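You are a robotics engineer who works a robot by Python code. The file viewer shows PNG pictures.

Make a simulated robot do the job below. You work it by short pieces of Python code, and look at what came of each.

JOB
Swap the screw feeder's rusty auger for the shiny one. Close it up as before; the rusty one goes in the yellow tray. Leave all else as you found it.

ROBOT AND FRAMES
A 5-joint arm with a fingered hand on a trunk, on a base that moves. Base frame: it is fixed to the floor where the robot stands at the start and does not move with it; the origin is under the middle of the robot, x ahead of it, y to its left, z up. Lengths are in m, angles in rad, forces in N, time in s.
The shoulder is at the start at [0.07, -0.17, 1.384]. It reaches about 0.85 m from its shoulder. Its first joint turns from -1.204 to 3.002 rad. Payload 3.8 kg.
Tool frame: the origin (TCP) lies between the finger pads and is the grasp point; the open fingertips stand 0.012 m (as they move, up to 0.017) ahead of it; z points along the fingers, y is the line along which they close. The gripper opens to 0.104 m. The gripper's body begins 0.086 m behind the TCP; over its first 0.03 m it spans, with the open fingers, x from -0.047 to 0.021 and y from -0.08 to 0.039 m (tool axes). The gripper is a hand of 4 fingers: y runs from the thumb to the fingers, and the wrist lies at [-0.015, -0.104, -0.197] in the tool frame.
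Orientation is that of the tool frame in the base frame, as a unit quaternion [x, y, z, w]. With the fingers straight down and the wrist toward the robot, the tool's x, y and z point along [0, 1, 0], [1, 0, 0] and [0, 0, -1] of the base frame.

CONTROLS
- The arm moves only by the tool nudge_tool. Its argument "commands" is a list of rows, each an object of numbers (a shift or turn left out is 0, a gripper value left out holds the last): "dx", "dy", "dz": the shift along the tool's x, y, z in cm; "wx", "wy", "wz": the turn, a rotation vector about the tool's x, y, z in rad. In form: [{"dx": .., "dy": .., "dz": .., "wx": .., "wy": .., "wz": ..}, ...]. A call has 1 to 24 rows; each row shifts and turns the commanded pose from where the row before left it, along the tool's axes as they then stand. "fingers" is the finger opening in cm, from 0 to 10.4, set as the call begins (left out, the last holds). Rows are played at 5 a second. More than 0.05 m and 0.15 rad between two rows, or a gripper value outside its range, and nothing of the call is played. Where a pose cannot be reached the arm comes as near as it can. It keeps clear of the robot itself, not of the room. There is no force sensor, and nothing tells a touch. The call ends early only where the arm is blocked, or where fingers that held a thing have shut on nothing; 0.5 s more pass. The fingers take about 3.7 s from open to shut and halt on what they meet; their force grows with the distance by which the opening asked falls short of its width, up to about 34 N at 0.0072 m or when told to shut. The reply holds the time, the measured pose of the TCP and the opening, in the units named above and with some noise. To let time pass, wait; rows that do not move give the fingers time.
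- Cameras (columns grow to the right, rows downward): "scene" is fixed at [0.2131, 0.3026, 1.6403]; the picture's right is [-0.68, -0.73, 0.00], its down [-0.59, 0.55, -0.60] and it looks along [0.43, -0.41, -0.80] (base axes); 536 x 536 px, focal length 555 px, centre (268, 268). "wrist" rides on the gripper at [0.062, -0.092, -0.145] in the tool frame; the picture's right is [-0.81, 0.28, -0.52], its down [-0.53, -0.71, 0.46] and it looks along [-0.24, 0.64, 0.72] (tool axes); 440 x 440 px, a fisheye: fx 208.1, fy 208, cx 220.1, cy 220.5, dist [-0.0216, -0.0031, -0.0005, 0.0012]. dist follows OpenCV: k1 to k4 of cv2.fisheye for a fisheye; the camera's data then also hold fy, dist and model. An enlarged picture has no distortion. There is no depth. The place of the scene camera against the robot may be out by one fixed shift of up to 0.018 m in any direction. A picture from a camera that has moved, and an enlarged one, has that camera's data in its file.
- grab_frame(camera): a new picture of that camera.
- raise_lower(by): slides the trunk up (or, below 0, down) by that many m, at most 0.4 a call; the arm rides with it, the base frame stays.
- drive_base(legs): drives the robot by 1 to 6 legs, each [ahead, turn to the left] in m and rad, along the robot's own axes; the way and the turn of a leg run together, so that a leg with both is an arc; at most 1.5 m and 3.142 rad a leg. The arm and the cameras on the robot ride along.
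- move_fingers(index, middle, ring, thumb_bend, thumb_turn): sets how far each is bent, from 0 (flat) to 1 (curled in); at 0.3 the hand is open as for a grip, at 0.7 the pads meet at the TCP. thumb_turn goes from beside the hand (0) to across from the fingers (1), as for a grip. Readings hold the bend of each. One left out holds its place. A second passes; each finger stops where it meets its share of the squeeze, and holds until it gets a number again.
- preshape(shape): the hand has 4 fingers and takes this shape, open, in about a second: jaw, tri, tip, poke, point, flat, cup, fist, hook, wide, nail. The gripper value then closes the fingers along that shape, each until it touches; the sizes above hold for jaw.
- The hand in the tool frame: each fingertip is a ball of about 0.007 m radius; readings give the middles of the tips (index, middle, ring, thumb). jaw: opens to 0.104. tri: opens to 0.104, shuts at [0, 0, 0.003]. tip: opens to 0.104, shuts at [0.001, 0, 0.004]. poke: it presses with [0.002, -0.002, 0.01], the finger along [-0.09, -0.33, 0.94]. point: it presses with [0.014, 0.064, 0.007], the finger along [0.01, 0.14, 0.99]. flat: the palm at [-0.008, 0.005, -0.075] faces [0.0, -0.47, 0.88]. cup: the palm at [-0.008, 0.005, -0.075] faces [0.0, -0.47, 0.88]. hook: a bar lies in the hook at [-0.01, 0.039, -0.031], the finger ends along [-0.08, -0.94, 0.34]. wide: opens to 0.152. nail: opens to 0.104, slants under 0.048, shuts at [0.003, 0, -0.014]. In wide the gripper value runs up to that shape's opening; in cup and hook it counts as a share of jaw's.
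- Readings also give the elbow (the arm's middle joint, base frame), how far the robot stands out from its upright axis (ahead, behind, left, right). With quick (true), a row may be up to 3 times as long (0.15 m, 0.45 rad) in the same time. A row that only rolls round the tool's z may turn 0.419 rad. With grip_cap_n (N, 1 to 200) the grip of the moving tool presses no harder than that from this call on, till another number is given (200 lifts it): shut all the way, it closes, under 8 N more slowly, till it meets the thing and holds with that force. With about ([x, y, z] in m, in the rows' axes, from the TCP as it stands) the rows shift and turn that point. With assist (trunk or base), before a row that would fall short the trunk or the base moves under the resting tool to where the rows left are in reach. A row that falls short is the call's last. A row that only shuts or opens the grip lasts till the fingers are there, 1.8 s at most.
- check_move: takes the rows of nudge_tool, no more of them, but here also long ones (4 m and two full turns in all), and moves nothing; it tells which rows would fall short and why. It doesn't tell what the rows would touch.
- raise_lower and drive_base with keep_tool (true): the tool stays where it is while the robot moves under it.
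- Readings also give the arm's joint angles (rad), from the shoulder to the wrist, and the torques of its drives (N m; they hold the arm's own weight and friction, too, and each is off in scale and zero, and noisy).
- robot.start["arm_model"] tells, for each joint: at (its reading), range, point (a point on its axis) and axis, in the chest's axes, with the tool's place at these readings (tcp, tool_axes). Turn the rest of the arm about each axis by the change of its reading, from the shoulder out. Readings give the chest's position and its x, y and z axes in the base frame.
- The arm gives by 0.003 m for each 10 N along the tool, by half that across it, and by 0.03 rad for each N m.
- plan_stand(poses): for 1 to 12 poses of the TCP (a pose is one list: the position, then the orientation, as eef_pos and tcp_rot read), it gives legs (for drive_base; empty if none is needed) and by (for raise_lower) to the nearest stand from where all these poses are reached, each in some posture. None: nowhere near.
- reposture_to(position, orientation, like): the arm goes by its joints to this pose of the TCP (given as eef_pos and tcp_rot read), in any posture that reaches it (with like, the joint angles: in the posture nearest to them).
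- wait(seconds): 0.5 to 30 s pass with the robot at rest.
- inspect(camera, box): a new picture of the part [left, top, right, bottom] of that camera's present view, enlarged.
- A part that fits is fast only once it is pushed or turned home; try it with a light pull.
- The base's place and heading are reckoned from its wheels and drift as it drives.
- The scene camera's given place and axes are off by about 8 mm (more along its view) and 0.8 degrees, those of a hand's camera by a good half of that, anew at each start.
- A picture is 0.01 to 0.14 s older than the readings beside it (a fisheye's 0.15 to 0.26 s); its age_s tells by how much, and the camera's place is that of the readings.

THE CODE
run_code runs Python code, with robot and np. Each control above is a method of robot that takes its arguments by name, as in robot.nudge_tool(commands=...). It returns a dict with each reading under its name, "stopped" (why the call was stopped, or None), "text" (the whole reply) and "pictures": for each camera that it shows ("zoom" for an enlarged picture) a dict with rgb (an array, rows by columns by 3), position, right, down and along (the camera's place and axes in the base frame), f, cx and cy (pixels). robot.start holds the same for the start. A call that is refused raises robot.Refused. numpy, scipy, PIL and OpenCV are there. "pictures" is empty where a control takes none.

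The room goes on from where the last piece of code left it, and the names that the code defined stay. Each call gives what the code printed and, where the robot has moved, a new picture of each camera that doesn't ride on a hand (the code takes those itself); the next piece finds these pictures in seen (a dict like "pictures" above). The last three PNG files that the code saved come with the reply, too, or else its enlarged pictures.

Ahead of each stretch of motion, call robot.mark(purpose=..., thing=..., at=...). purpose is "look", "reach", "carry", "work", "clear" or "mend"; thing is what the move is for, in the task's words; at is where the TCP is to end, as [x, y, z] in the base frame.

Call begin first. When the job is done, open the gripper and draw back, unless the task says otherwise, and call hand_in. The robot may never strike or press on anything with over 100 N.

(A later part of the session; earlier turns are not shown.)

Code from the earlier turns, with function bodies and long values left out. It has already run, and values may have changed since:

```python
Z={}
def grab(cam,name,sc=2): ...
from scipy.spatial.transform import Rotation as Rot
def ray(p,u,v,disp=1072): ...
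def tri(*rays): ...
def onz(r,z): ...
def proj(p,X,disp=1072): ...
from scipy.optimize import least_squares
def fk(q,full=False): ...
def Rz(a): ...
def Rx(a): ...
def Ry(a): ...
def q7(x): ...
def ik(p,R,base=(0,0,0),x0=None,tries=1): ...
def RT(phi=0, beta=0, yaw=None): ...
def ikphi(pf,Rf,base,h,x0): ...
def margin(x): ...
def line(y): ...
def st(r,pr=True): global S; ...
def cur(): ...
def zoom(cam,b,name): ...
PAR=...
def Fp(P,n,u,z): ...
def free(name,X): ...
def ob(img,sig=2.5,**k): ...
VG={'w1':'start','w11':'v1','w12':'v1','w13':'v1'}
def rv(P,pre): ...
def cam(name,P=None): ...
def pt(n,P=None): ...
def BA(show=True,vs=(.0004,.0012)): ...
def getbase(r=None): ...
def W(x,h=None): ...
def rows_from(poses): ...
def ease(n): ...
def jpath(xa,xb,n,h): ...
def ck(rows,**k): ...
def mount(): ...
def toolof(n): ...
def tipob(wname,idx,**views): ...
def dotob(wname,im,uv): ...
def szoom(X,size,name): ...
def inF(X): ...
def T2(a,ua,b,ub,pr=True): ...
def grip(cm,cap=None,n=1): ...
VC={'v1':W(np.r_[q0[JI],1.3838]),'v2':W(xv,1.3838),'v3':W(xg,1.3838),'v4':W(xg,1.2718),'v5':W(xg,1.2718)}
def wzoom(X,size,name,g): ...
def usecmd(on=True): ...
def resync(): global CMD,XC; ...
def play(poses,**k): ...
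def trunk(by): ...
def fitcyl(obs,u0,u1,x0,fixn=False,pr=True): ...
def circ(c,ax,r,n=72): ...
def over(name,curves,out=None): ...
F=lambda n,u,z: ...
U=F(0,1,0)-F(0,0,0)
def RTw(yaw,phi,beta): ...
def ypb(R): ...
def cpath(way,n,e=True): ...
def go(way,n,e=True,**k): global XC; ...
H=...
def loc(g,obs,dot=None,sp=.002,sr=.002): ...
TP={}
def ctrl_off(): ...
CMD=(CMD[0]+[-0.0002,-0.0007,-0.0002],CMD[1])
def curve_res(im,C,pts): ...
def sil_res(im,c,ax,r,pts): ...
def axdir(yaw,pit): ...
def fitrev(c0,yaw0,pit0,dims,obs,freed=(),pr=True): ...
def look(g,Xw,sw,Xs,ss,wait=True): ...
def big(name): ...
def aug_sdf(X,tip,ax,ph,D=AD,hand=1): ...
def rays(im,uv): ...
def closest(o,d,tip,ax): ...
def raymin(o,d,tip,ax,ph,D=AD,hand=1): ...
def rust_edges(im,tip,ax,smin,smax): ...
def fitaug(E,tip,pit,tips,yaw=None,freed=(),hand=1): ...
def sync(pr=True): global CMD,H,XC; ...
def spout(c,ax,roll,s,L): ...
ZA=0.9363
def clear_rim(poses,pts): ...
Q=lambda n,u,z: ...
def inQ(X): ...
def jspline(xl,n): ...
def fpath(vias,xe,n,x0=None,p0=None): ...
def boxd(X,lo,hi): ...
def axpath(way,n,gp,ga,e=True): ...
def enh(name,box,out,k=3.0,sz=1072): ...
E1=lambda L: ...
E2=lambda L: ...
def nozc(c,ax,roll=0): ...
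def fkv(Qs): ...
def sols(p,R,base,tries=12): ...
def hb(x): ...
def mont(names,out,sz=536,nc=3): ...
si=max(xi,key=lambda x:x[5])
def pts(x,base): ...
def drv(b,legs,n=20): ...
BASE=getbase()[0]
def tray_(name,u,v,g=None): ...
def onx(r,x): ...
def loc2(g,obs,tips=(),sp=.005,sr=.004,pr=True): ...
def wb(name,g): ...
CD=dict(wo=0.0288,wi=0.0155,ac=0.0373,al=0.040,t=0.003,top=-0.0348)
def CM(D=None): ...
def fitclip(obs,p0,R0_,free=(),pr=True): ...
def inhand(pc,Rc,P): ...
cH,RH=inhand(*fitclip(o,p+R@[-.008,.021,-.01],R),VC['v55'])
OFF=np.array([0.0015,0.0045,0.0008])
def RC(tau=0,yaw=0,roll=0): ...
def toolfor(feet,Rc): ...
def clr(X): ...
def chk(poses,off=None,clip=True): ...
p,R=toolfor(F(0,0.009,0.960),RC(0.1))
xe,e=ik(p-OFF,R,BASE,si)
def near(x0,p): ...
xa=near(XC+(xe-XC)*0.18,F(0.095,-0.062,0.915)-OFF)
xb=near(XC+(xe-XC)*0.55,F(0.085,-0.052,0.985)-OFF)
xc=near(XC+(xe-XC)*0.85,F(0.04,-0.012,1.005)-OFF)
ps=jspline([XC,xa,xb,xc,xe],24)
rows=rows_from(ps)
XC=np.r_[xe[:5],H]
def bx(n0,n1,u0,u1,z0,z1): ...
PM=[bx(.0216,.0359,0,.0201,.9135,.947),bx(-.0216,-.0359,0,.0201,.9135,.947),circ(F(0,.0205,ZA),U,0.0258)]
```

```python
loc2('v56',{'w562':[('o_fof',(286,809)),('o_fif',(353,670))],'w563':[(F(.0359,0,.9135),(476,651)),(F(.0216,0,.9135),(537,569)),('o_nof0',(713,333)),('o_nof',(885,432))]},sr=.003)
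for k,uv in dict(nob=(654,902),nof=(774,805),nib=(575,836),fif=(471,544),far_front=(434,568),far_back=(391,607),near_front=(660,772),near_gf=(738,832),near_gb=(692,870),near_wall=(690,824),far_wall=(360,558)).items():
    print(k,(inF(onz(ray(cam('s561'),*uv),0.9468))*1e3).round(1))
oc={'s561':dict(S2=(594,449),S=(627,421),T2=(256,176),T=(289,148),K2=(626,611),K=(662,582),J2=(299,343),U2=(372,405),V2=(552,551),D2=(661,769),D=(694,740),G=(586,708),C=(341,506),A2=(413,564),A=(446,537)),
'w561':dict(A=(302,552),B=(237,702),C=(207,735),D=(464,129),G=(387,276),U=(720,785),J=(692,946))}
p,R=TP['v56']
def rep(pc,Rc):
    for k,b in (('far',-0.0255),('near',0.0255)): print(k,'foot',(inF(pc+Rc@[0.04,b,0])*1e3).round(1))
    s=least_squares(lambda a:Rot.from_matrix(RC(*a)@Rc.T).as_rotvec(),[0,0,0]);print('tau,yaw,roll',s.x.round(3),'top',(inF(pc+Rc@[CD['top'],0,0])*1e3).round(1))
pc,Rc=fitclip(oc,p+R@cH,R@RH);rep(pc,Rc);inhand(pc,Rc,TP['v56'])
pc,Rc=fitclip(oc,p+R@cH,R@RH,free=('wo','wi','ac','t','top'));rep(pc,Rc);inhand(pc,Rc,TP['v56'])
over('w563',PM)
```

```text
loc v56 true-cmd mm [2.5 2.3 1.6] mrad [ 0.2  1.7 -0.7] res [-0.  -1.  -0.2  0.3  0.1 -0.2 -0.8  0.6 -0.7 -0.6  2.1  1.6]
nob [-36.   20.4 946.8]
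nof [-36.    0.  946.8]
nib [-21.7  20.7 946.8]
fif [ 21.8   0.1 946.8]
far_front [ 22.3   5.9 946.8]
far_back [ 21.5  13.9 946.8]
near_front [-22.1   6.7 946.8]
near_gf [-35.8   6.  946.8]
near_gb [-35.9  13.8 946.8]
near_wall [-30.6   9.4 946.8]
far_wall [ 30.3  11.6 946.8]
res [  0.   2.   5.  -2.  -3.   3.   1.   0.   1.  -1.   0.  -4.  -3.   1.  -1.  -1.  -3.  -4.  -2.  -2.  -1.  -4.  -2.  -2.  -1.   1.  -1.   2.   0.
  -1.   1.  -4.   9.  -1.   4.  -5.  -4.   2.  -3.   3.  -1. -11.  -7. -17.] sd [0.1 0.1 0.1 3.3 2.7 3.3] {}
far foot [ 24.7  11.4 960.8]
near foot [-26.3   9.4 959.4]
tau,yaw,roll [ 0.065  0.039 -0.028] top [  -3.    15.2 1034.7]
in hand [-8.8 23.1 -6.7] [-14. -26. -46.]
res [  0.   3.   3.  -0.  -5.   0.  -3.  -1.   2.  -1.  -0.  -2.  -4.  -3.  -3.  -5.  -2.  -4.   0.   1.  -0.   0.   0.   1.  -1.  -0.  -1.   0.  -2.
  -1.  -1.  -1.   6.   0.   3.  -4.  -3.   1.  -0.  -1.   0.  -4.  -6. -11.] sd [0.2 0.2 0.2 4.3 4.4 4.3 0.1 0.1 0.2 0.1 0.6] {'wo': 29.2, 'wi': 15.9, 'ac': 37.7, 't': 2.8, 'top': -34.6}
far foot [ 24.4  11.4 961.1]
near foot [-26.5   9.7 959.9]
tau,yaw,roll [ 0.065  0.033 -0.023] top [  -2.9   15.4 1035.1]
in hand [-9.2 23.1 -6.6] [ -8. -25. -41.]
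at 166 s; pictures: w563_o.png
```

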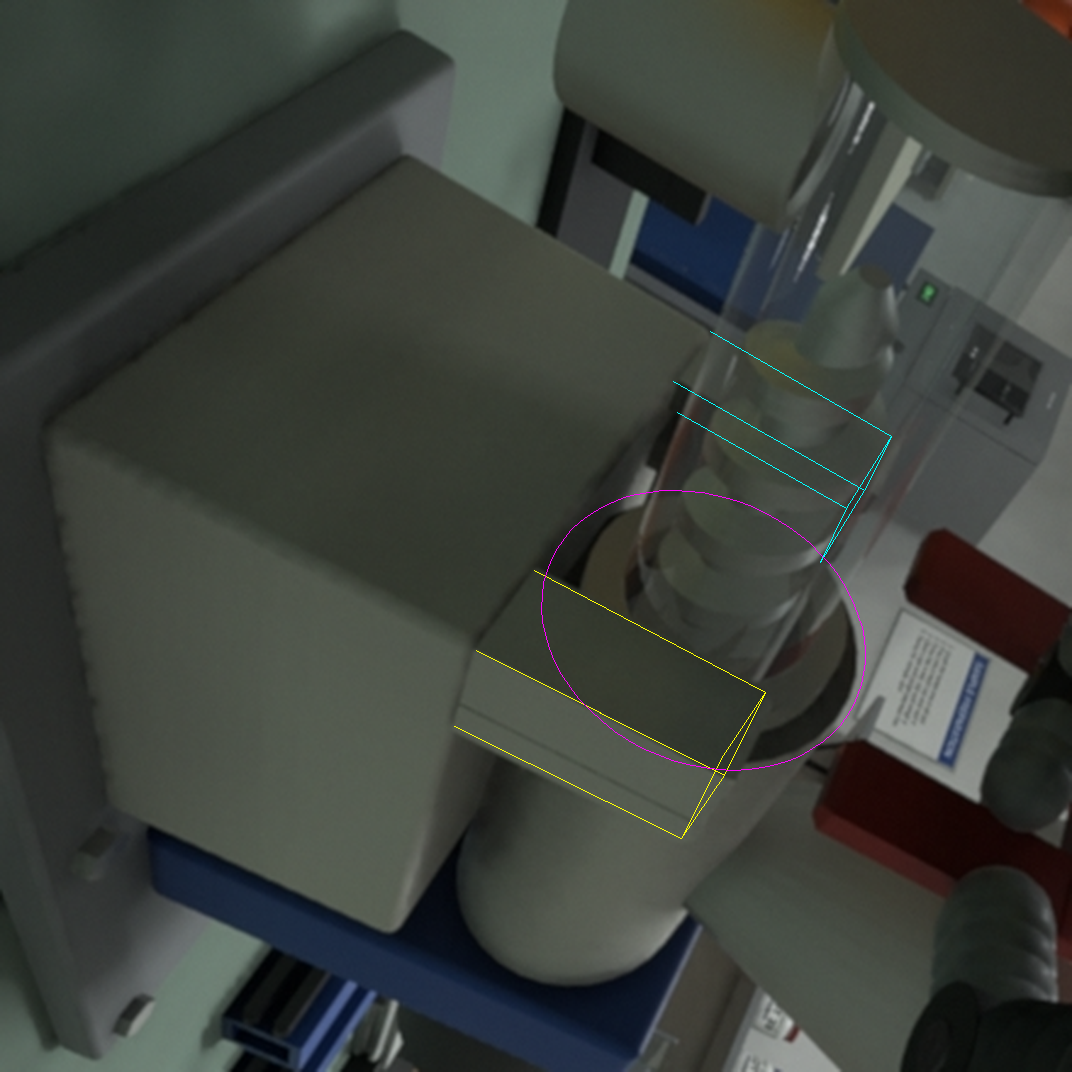

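```python
def joint(g,fobs,cobs,pc,Rc,free=(),pr=True):
    usecmd();wn=[n for n in VG if VG[n]==g][0];w=Z[wn];p,R=VC[g]
    def f(x):
        for i in range(3): PAR[f'{g}p{i}']=float(x[i]);PAR[f'{g}r{i}']=float(x[3+i])
        r=[(x[:3]-OFF)/.0015,x[3:6]/.005,x[12:]/.0004]
        for im,L in fobs.items(): r.append(((proj(cam(im),np.array([pt(X) if isinstance(X,str) else X for X,_ in L]))-np.array([uv for _,uv in L]))/3).ravel())
        M=CM(dict(CD,**{k:CD[k]+v for k,v in zip(free,x[12:])}));R2=Rot.from_rotvec(x[9:12]).as_matrix()@Rc
        for im,d in cobs.items(): r.append(((proj(cam(im),np.array([pc+x[6:9]+R2@np.array(M[k]) for k in d]))-np.array(list(d.values())))/(2 if im[0]=='s' else 3)).ravel())
        return np.concatenate(r)
    s=least_squares(f,np.r_[OFF,np.zeros(9+len(free))],x_scale=.001,loss='soft_l1');f(s.x);x=s.x
    D=Rot.from_rotvec(x[3:6]).as_matrix();TP[g]=(w['position']+x[:3]+D@(p-w['position']),D@R)
    sd=np.sqrt(np.diag(np.linalg.pinv(s.jac.T@s.jac)))
    print('true-cmd',((TP[g][0]-p)*1e3).round(1),(x[3:6]*1e3).round(1),'dims',{k:round((CD[k]+v)*1e3,1) for k,v in zip(free,x[12:])},'sd',(sd[6:12]*1e3).round(1),'\nres',s.fun[6+len(free):].round(1))
    o=pc+x[6:9],Rot.from_rotvec(x[9:12]).as_matrix()@Rc;rep(*o);inhand(*o,TP[g]);return o
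fo={'w562':[(F(.036,0,.9466),(286,809)),(F(.0216,0,.9466),(353,670)),(F(.036,.0138,.9466),(234,879))],'w563':[(F(.0359,0,.9135),(476,651)),(F(.0216,0,.9135),(537,569)),('o_nof0',(713,333)),(F(-.036,0,.9466),(885,432))]}
pc,Rc=joint('v56',fo,oc,pc,Rc)
pc,Rc=joint('v56',fo,oc,pc,Rc,free=('wo','wi','ac','t','top'))
```

```text
true-cmd [0.6 4.4 1.3] [ 2.7 -3.7  1.3] dims {} sd [0.2 0.1 0.2 3.2 2.7 3.3] 
res [-0.5  0.2  0.1  0.7  0.2  0.9 -0.4 -0.4 -0.7  0.1  0.6 -1.6  3.4  0.9 -0.3  1.5  1.9 -0.8 -0.9  1.7  1.2  0.3  0.  -0.  -0.  -1.5 -0.4  0.4  0.1
 -0.4 -1.6 -1.5 -1.3 -0.2 -0.5 -1.3 -1.1 -0.5  0.5  0.7  0.3  1.2  1.  -0.2 -0.1 -0.9  1.7  0.7 -0.1 -0.2 -0.2  0.2 -0.5  0.9  1.4 -0.7 -1.1 -1.8]
far foot [ 25.   10.9 959.9]
near foot [-26.    9.2 958.6]
tau,yaw,roll [ 0.064  0.033 -0.025] top [  -2.5   14.8 1033.9]
in hand [-8.2 20.8 -9.1] [ -7. -24. -37.]
true-cmd [0.7 4.4 1.2] [ 1.  -2.2  2.9] dims {'wo': np.float64(29.0), 'wi': np.float64(15.8), 'ac': np.float64(37.2), 't': np.float64(2.8), 'top': np.float64(-35.0)} sd [0.2 0.1 0.3 3.3 3.9 3.4] 
res [-0.3  0.   0.1  0.5  0.4  0.8 -0.3 -0.4 -0.8  0.2  0.3 -1.4  3.1  1.   0.   1.   1.2 -0.3 -1.2  0.3 -0.1 -0.2  0.7  0.2 -0.4 -0.3 -0.3 -0.2 -0.1
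 -1.3 -0.6 -1.1 -0.4  0.2 -0.6  0.   0.2  0.1  0.8  0.1  0.2  0.5 -0.  -0.1 -0.7 -0.1  1.2  0.9  0.2 -0.5 -0.4  0.2  0.2 -0.2  0.6 -0.1 -1.7 -1.7]
far foot [ 24.9  10.9 959.8]
near foot [-26.1   9.3 958.6]
tau,yaw,roll [ 0.064  0.03  -0.023] top [  -2.5   14.8 1033.8]
in hand [-8.1 21.  -9. ] [ -2. -26. -36.]
at 166 s; pictures: none, as the robot has not moved
```

```python
CD.update(wo=.029,wi=.0158,ac=.0372,t=.0028,top=-.035)
OFF=TP['v56'][0]-CMD[0];cH,RH=inhand(pc,Rc,(CMD[0]+OFF,CMD[1]))
p,R=toolfor(F(-0.0001,0.0095,0.957),RC(0.072));x,e=ik(p-OFF,R,BASE,XC);print(x,e,XC)
ps=jpath(XC,x,3,H);dp=CMD[0]-ps[0][0];print(dp);ps[0]=CMD;chk(ps)
p2,R2=toolfor(F(-0.0001,0.0095,0.935),RC(0.072));chk([(p2-OFF,R2)],clip=False)
robot.mark(purpose='work',thing='red clip',at=[float(v) for v in p2-OFF])
play(ps);XC=np.r_[x[:5],H]
def feet(): return inF(CMD[0]+OFF+CMD[1]@(cH+RH@[.04,0,0]))
print(feet())
trunk(0.9495-feet()[2]);sync();print(feet())
st(robot.wait(seconds=0.5),False)
wb('w571','v57');wzoom(F(0.015,0.005,0.925)-OFF,150,'w573','v57');szoom(F(0,0.005,0.975),90,'s571')
```

```text
in hand [-8.1 21.  -9.1] [ -5. -27. -38.]
[-0.5144  1.3872  1.3143  1.4058 -0.4509  1.2321] 9.603410748109854e-14 [-0.513   1.4113  1.3151  1.4275 -0.4649  1.2262]
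[-0.  0. -0.]
[ 19.  21. 990.] clip bar 6.9 hand bar[0] 21.9
[ 19.  21. 987.] clip fl 6.6 hand bar[0] 20.0
[ 20.  21. 984.] clip fl 4.0 hand bar[0] 17.2
[ 21.  20. 981.] clip fl 2.6 hand bar[0] 15.5
[ 21.  20. 965.] hand noz[4] 3.6
t 166.7 stop None p [0.6471, 0.0549, 0.98] q [-0.522, 0.526, 0.491, 0.459] gap 0.0079 
  j [-0.517, 1.388, 0.0, 1.316, 0.0, 1.408, -0.456] tq [3.68, 12.04, 0.23, 0.89, -0.09, 0.61, 0.11] 
  base [0.0914, -0.1368, 1.126] chest [0.0907, -0.137, 1.226] bend [0.74, 1.0, 1.0, 0.5, 1.0]
  err mm [-0.1 -0.7 -0.1] mrad [ 1.7 -0.3  4.3]
[-0.0001  0.0095  0.9511]
t 167.4 stop None p [0.647, 0.0555, 0.9778] q [-0.522, 0.525, 0.492, 0.458] gap 0.0079 
  j [-0.517, 1.389, 0.0, 1.314, 0.0, 1.412, -0.454] tq [4.05, 12.55, 0.32, 0.49, -0.09, 0.5, 0.14] 
  base [0.0914, -0.1368, 1.126] chest [0.0905, -0.138, 1.2225] bend [0.74, 1.0, 1.0, 0.5, 1.0]
  H 1.2246 [-0.677, 0.263] err mm [-0.2 -0.1 -0.7] mrad [2.7 0.9 7.2]
sync dp [ 0.2  0.  -1.5] dr [0.9 0.8 2.6] H model 1.2218 H 1.2246 chest 1.2225 [-0.677, 0.263] res 0.0008
[0.0001 0.0095 0.948 ]
at 168 s; pictures: scene, w571.png, w573.png, s571.png
```

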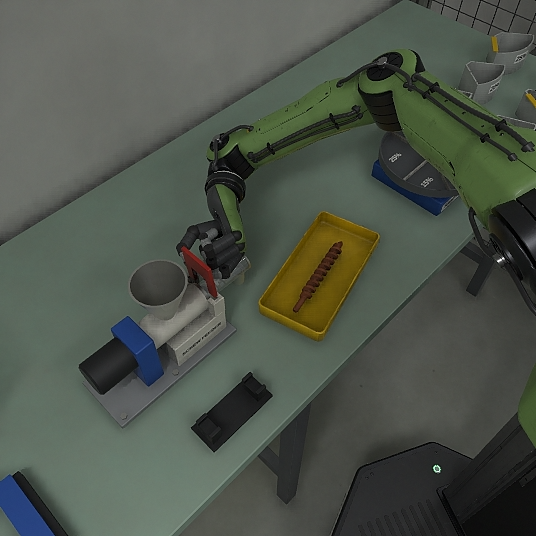

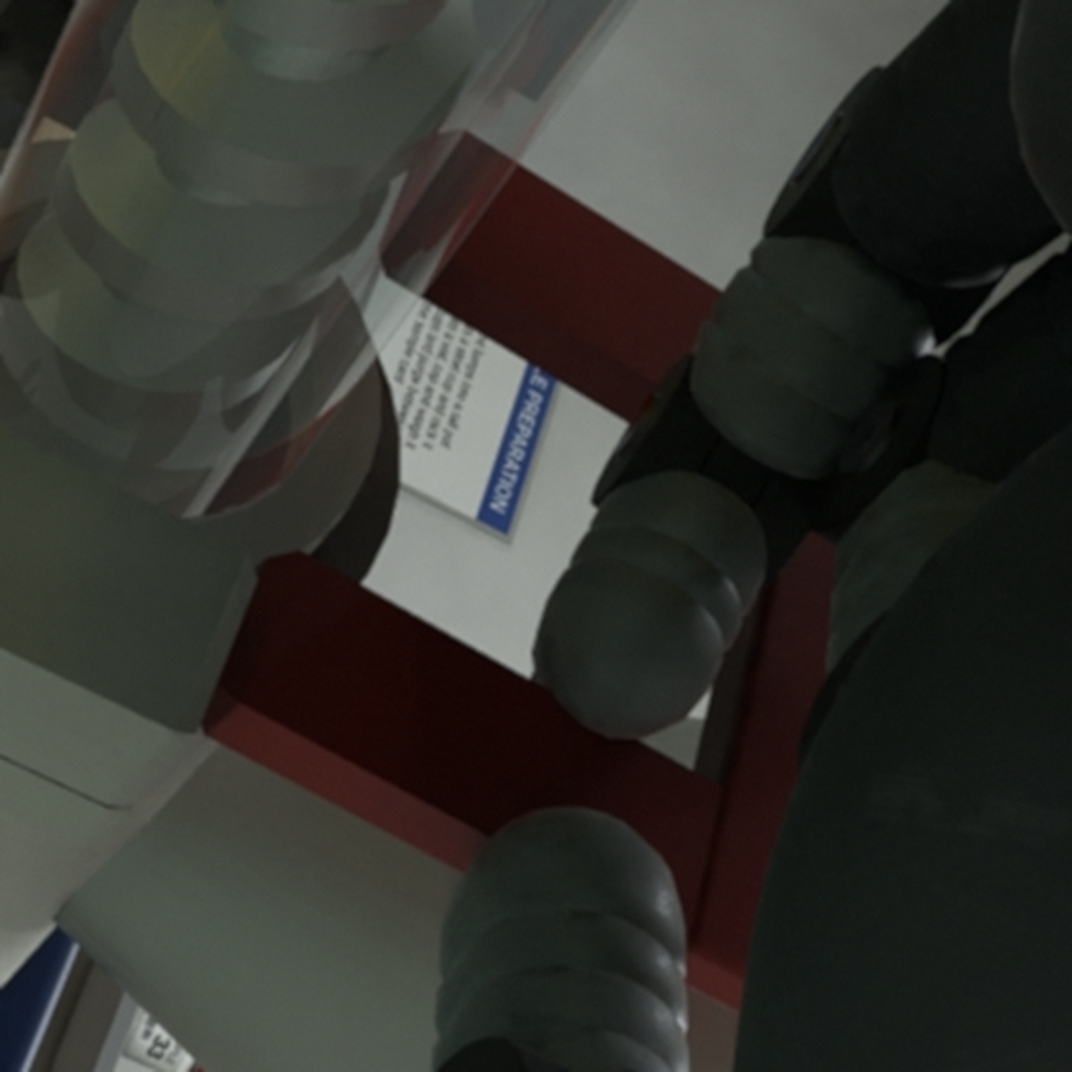

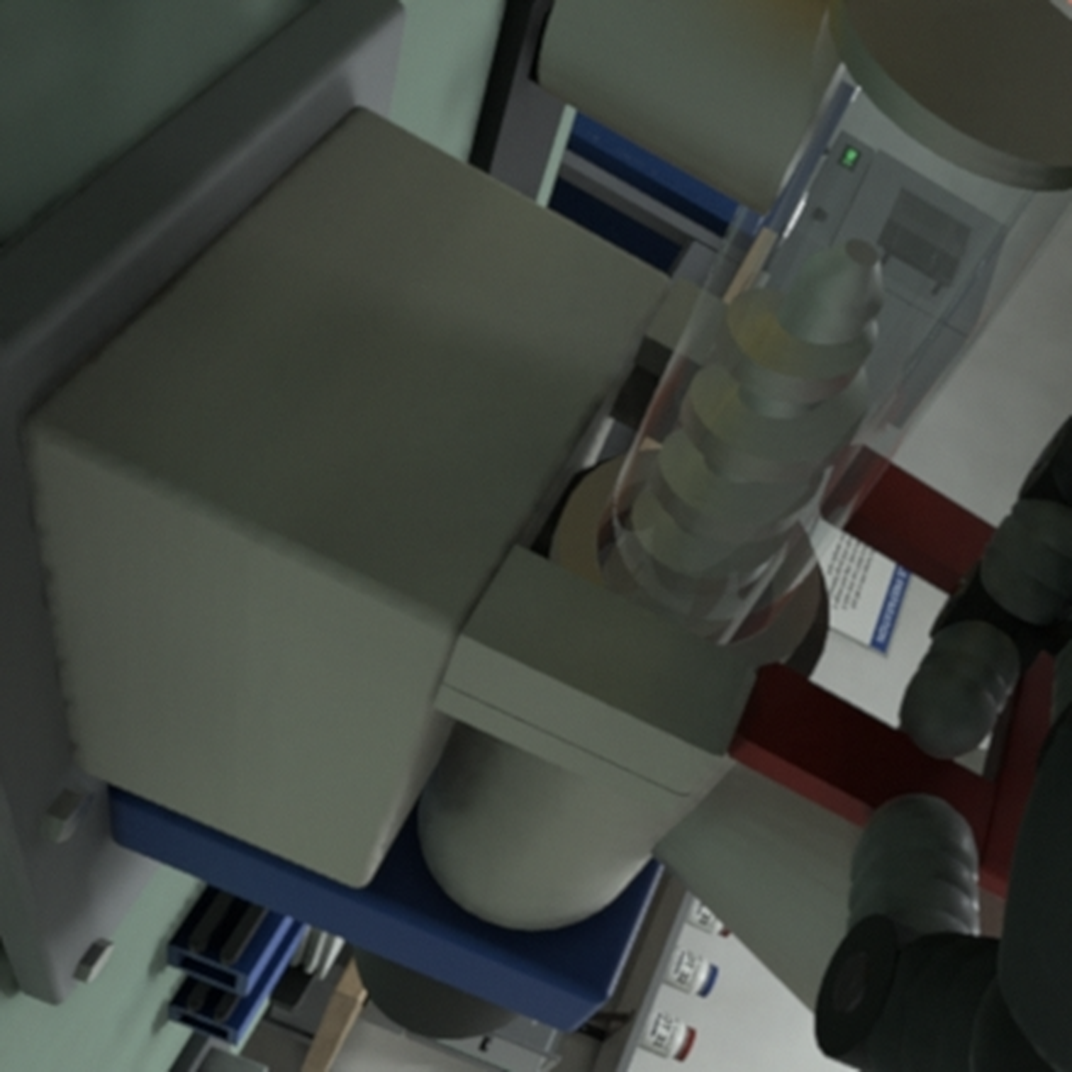

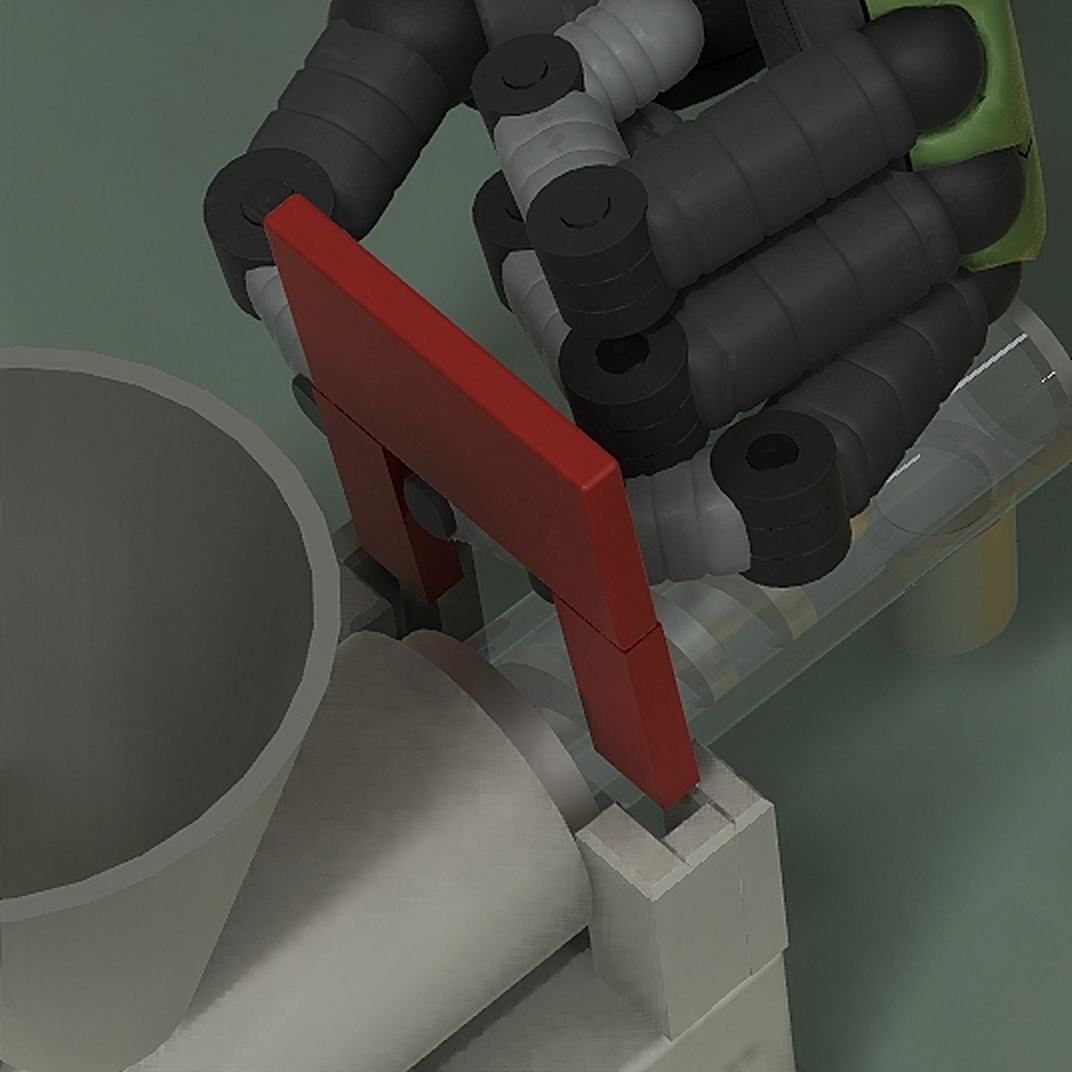

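```python
oc={'s571':dict(S2=(585,489),S=(617,461),T2=(263,219),T=(298,191),K2=(626,652),K=(662,624),J2=(313,386),U2=(383,448),V2=(554,593),D2=(667,810),D=(700,783),G=(595,750),C=(360,545),A2=(430,603),A=(463,577)),
'w571':dict(A=(302,552),B=(237,702),C=(207,735),D=(464,129),G=(387,276),U=(720,785),J=(692,946))}
fo={'w571':[(F(.036,0,.9466),(176,729)),(F(.0216,0,.9466),(250,554)),(F(.036,.0138,.9466),(107,805))],'w573':[(F(.0359,0,.9135),(460,632)),(F(.0216,0,.9135),(516,545)),('o_nof0',(677,275))]}
pc,Rc=joint('v57',fo,oc,CMD[0]+OFF+CMD[1]@cH,CMD[1]@RH)
```

```text
true-cmd [0.1 4.1 1.5] [ 1.1 -1.7  2.7] dims {} sd [0.2 0.1 0.2 2.9 2.6 3.1] 
res [-0.1  0.3 -0.8 -0.9  0.6  0.9  0.5  0.3 -0.4 -0.2  0.4 -0.1  0.3  1.5  2.1  0.7 -0.4 -0.1 -0.2 -0.   0.   0.1 -0.9 -0.4 -0.  -1.  -0.2 -2.2 -0.4
 -1.7 -0.5  0.1 -0.6 -0.6  0.2 -0.5  1.5  1.1  0.2  1.3  0.   0.8 -0.8 -0.1  1.   1.  -0.1 -0.4 -0.1  0.   0.4 -0.4  0.8  0.5 -1.6 -1. ]
far foot [ 25.4   8.8 948.1]
near foot [-25.6   8.7 948.2]
tau,yaw,roll [0.071 0.001 0.003] top [   0.1   14.1 1023. ]
in hand [-8.  20.6 -9.5] [ -1. -26. -34.]
at 168 s; pictures: none, as the robot has not moved
```

```python
x,e=ik(CMD[0]+0.0007*U,CMD[1],BASE,XC);h0=ik(CMD[0],CMD[1],BASE,XC)[0][5]
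play([CMD,W(x,h0)]);XC=np.r_[x[:5],H]
trunk(-0.0105);sync();print(feet())
st(robot.wait(seconds=0.5));print(S['fingertips'])
wb('w581','v58');wzoom(F(0.005,-0.03,0.945)-OFF,150,'w583','v58');szoom(F(0,0.005,0.975),90,'s581')
```

```text
t 169.2 stop None p [0.6475, 0.054, 0.9782] q [-0.522, 0.525, 0.492, 0.458] gap 0.0079 
  j [-0.515, 1.389, 0.0, 1.314, 0.0, 1.412, -0.452] tq [4.33, 11.74, 0.26, 0.65, -0.1, 0.58, 0.17] 
  base [0.0914, -0.1368, 1.126] chest [0.0902, -0.138, 1.2226] bend [0.74, 1.0, 1.0, 0.5, 1.0]
  err mm [ 0.1 -2.3  0.7] mrad [1.8 0.1 4.6]
t 170.1 stop None p [0.6467, 0.0555, 0.9688] q [-0.523, 0.525, 0.492, 0.458] gap 0.0079 
  j [-0.515, 1.389, 0.0, 1.316, 0.0, 1.41, -0.452] tq [3.32, 11.95, 0.37, 0.78, -0.09, 0.38, 0.09] 
  base [0.0914, -0.1368, 1.126] chest [0.0898, -0.1383, 1.2134] bend [0.74, 1.0, 1.0, 0.5, 1.0]
  H 1.2141 [-0.666, 0.274] err mm [-0.7 -0.8  1.8] mrad [ 0.8 -0.9  5.6]
sync dp [ 0.2 -0.4  0.5] dr [-0.3 -0.4 -1.2] H model 1.2125 H 1.2141 chest 1.2134 [-0.666, 0.274] res 0.0005
[0.0002 0.0098 0.9385]
t 170.6 stop None p [0.6469, 0.0553, 0.9686] q [-0.523, 0.525, 0.492, 0.458] gap 0.0079 
  j [-0.517, 1.389, 0.0, 1.314, 0.0, 1.41, -0.452] tq [3.96, 11.99, 0.16, 0.69, -0.16, 0.46, 0.14] 
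  base [0.0914, -0.1368, 1.126] chest [0.0899, -0.1383, 1.2134] bend [0.74, 1.0, 1.0, 0.5, 1.0]
[[0.0028, 0.0096, -0.0126], [-0.0088, -0.0026, -0.0566], [-0.0256, -0.0042, -0.0637], [0.0019, -0.0141, -0.0148]]
at 171 s; pictures: scene, w581.png, w583.png, s581.png
```

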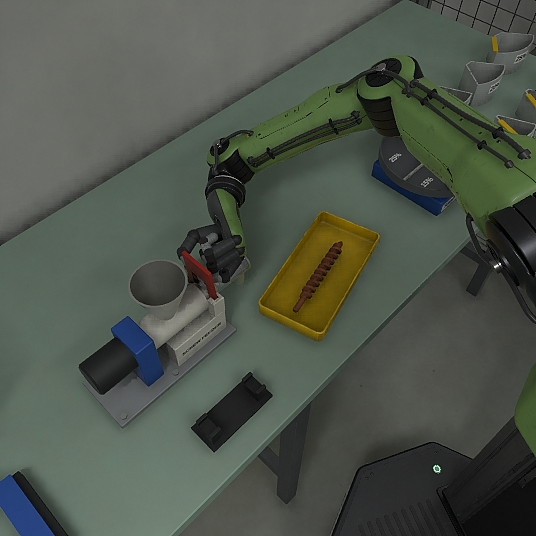

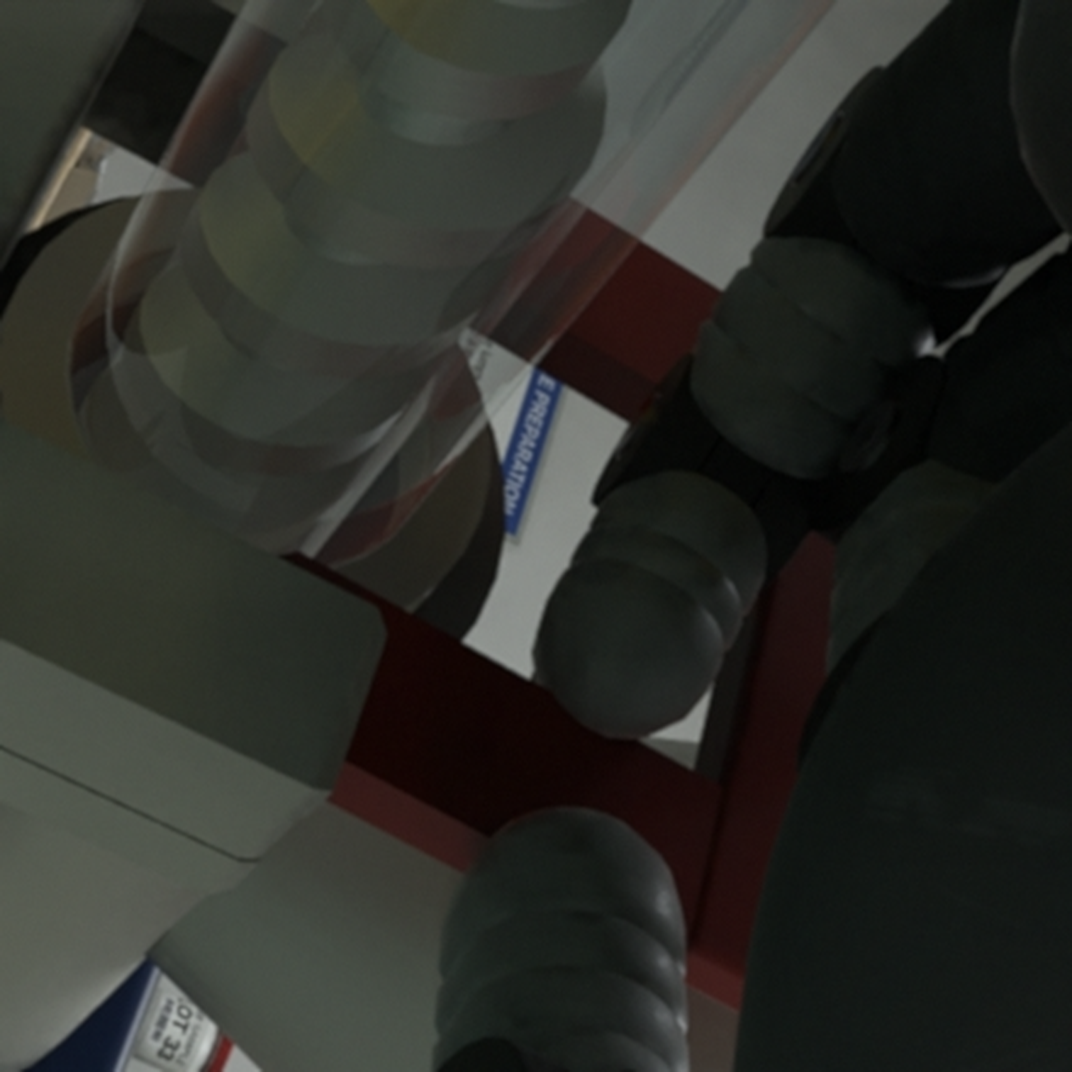

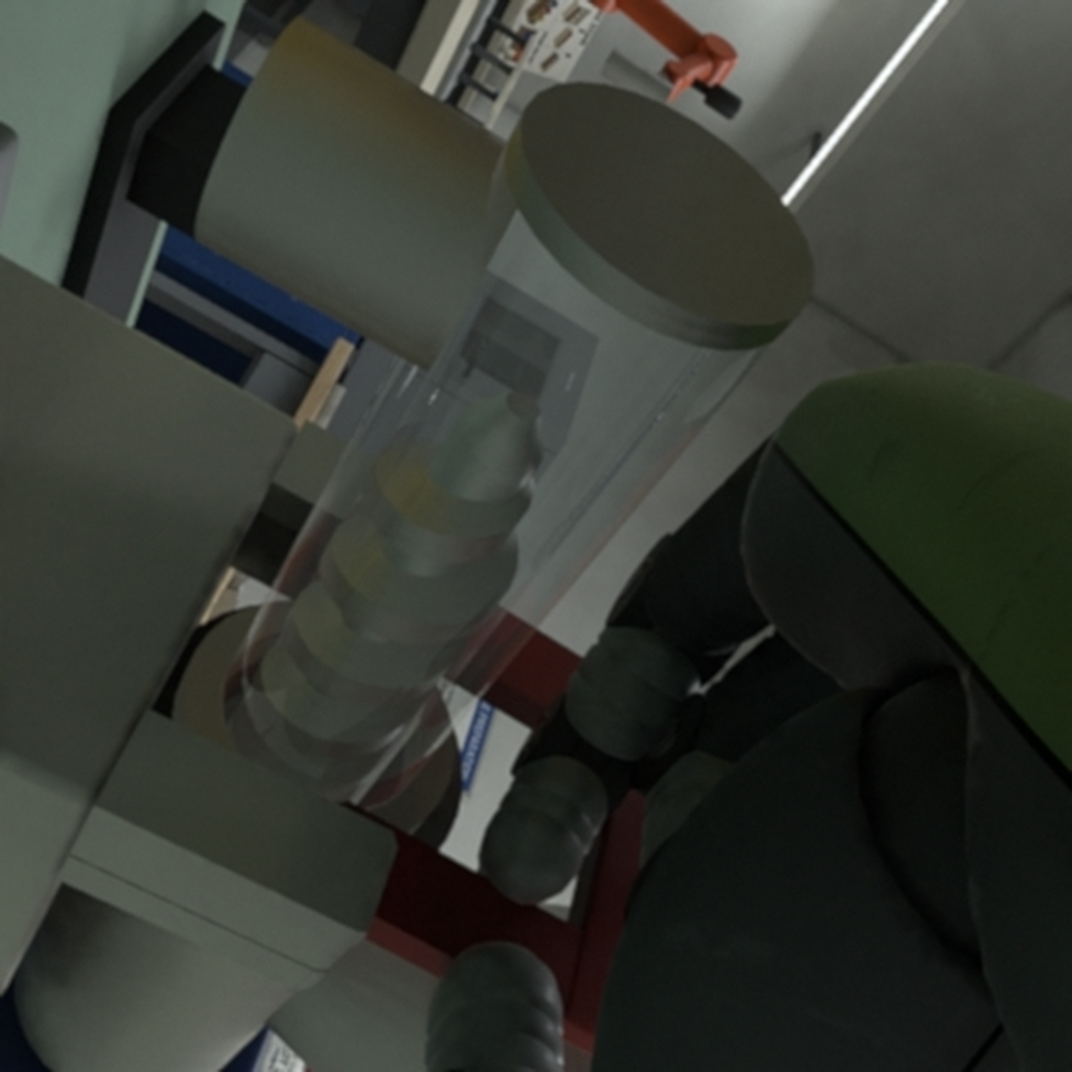

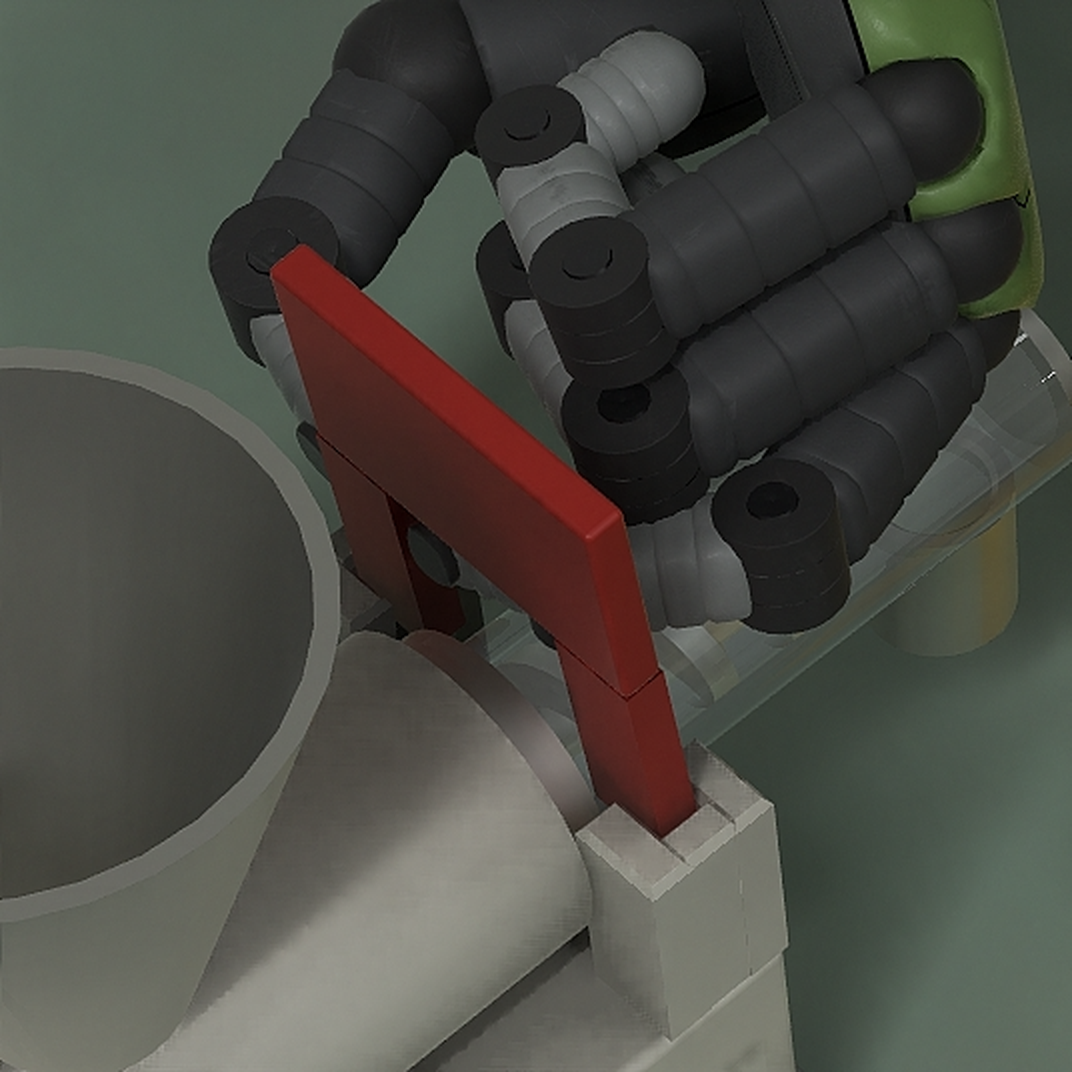

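```python
trunk(-0.0045);sync();print(feet())
wzoom(F(0.005,-0.03,0.945)-OFF,150,'w593','v59');szoom(F(0,0.005,0.975),90,'s591')
```

```text
t 171.1 stop None p [0.6479, 0.0547, 0.9641] q [-0.521, 0.527, 0.49, 0.46] gap 0.0079 
  j [-0.517, 1.388, 0.0, 1.314, 0.0, 1.408, -0.454] tq [3.32, 11.56, 0.4, 1.03, -0.1, 0.41, 0.12] 
  base [0.0914, -0.1368, 1.126] chest [0.0903, -0.1389, 1.2111] bend [0.74, 1.0, 1.0, 0.5, 1.0]
  H 1.2096 [-0.662, 0.278] err mm [ 0.4 -1.2  1.1] mrad [ 1.  -0.9 -1.2]
sync dp [-0.  -0.  -0.2] dr [ 0.   0.2 -0. ] H model 1.2078 H 1.2096 chest 1.2111 [-0.662, 0.278] res 0.0007
[0.0002 0.0097 0.9338]
at 171 s; pictures: scene, w593.png, s591.png
```

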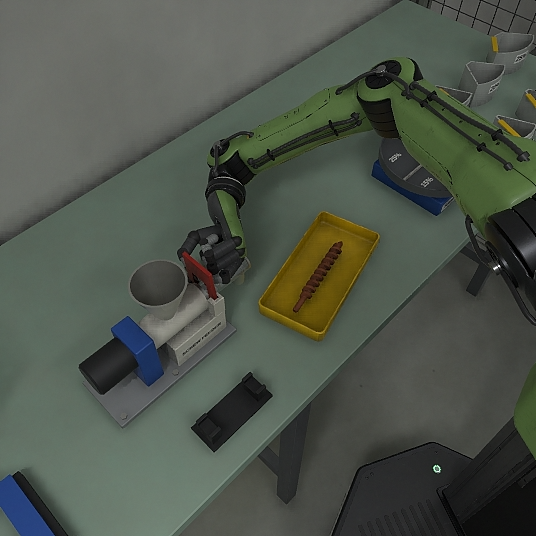

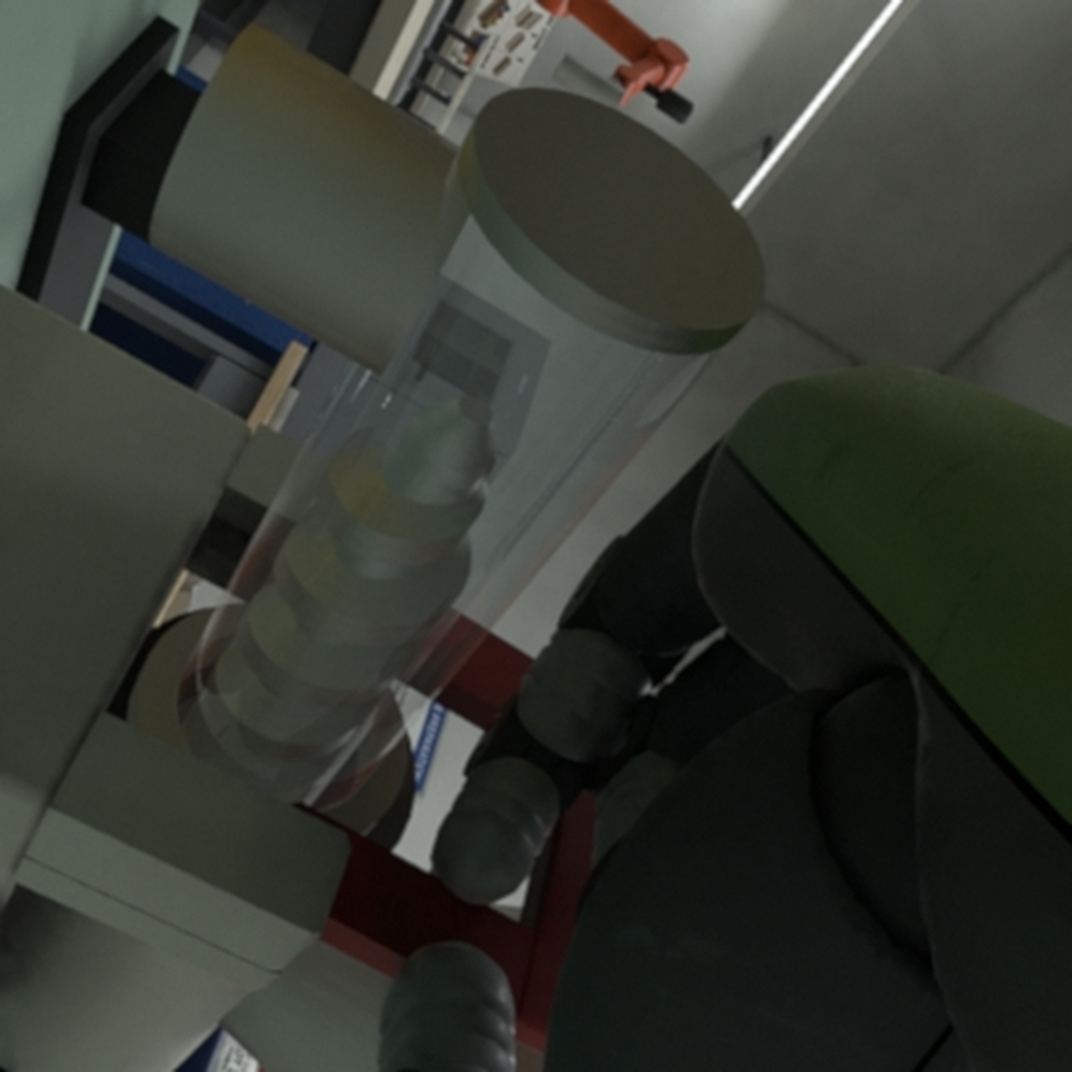

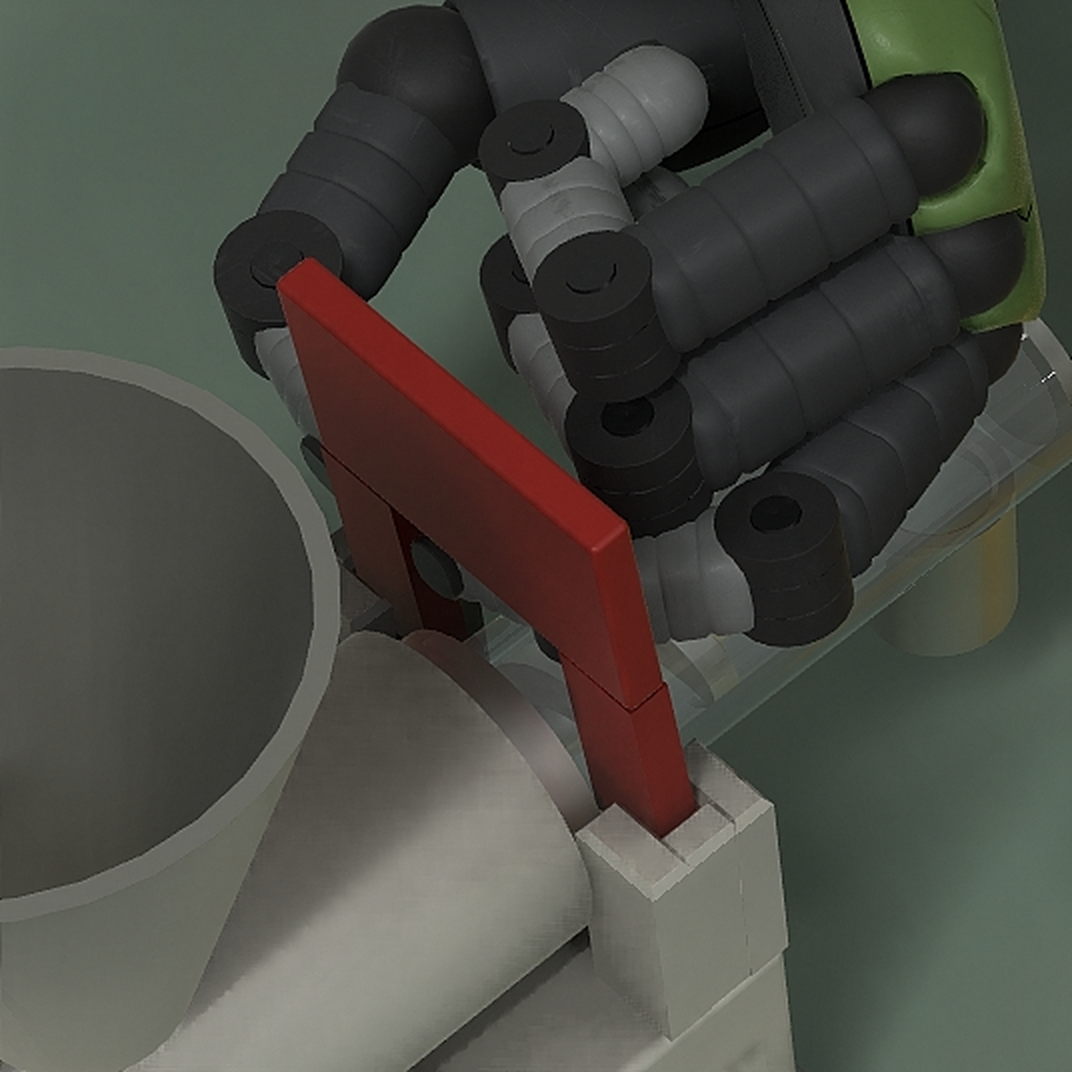

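```python
robot.mark(purpose='clear',thing='red clip',at=[float(v) for v in CMD[0]-0.022*U])
grip(1.9)
st(robot.wait(seconds=0.5),False)
wzoom(F(0.005,-0.03,0.945)-OFF,150,'w603','v60');szoom(F(0,0.005,0.975),90,'s601')
```

```text
t 172.2 stop None p [0.6476, 0.0548, 0.9639] q [-0.521, 0.527, 0.49, 0.46] gap 0.0193 
  j [-0.518, 1.388, 0.0, 1.316, 0.0, 1.405, -0.456] tq [4.0, 12.54, 0.13, 0.97, -0.14, 0.62, 0.12] 
  base [0.0913, -0.1368, 1.126] chest [0.0903, -0.139, 1.2113] bend [0.72, 1.0, 1.0, 0.5, 1.0]
  tips [[0.003, 0.0168, -0.0141], [-0.0088, -0.0026, -0.0566], [-0.0256, -0.0042, -0.0637], [0.0021, -0.0177, -0.0155]]
  err mm [ 0.1 -1.   1.1] mrad [ 1.  -1.  -1.2]
at 173 s; pictures: scene, w603.png, s601.png
```

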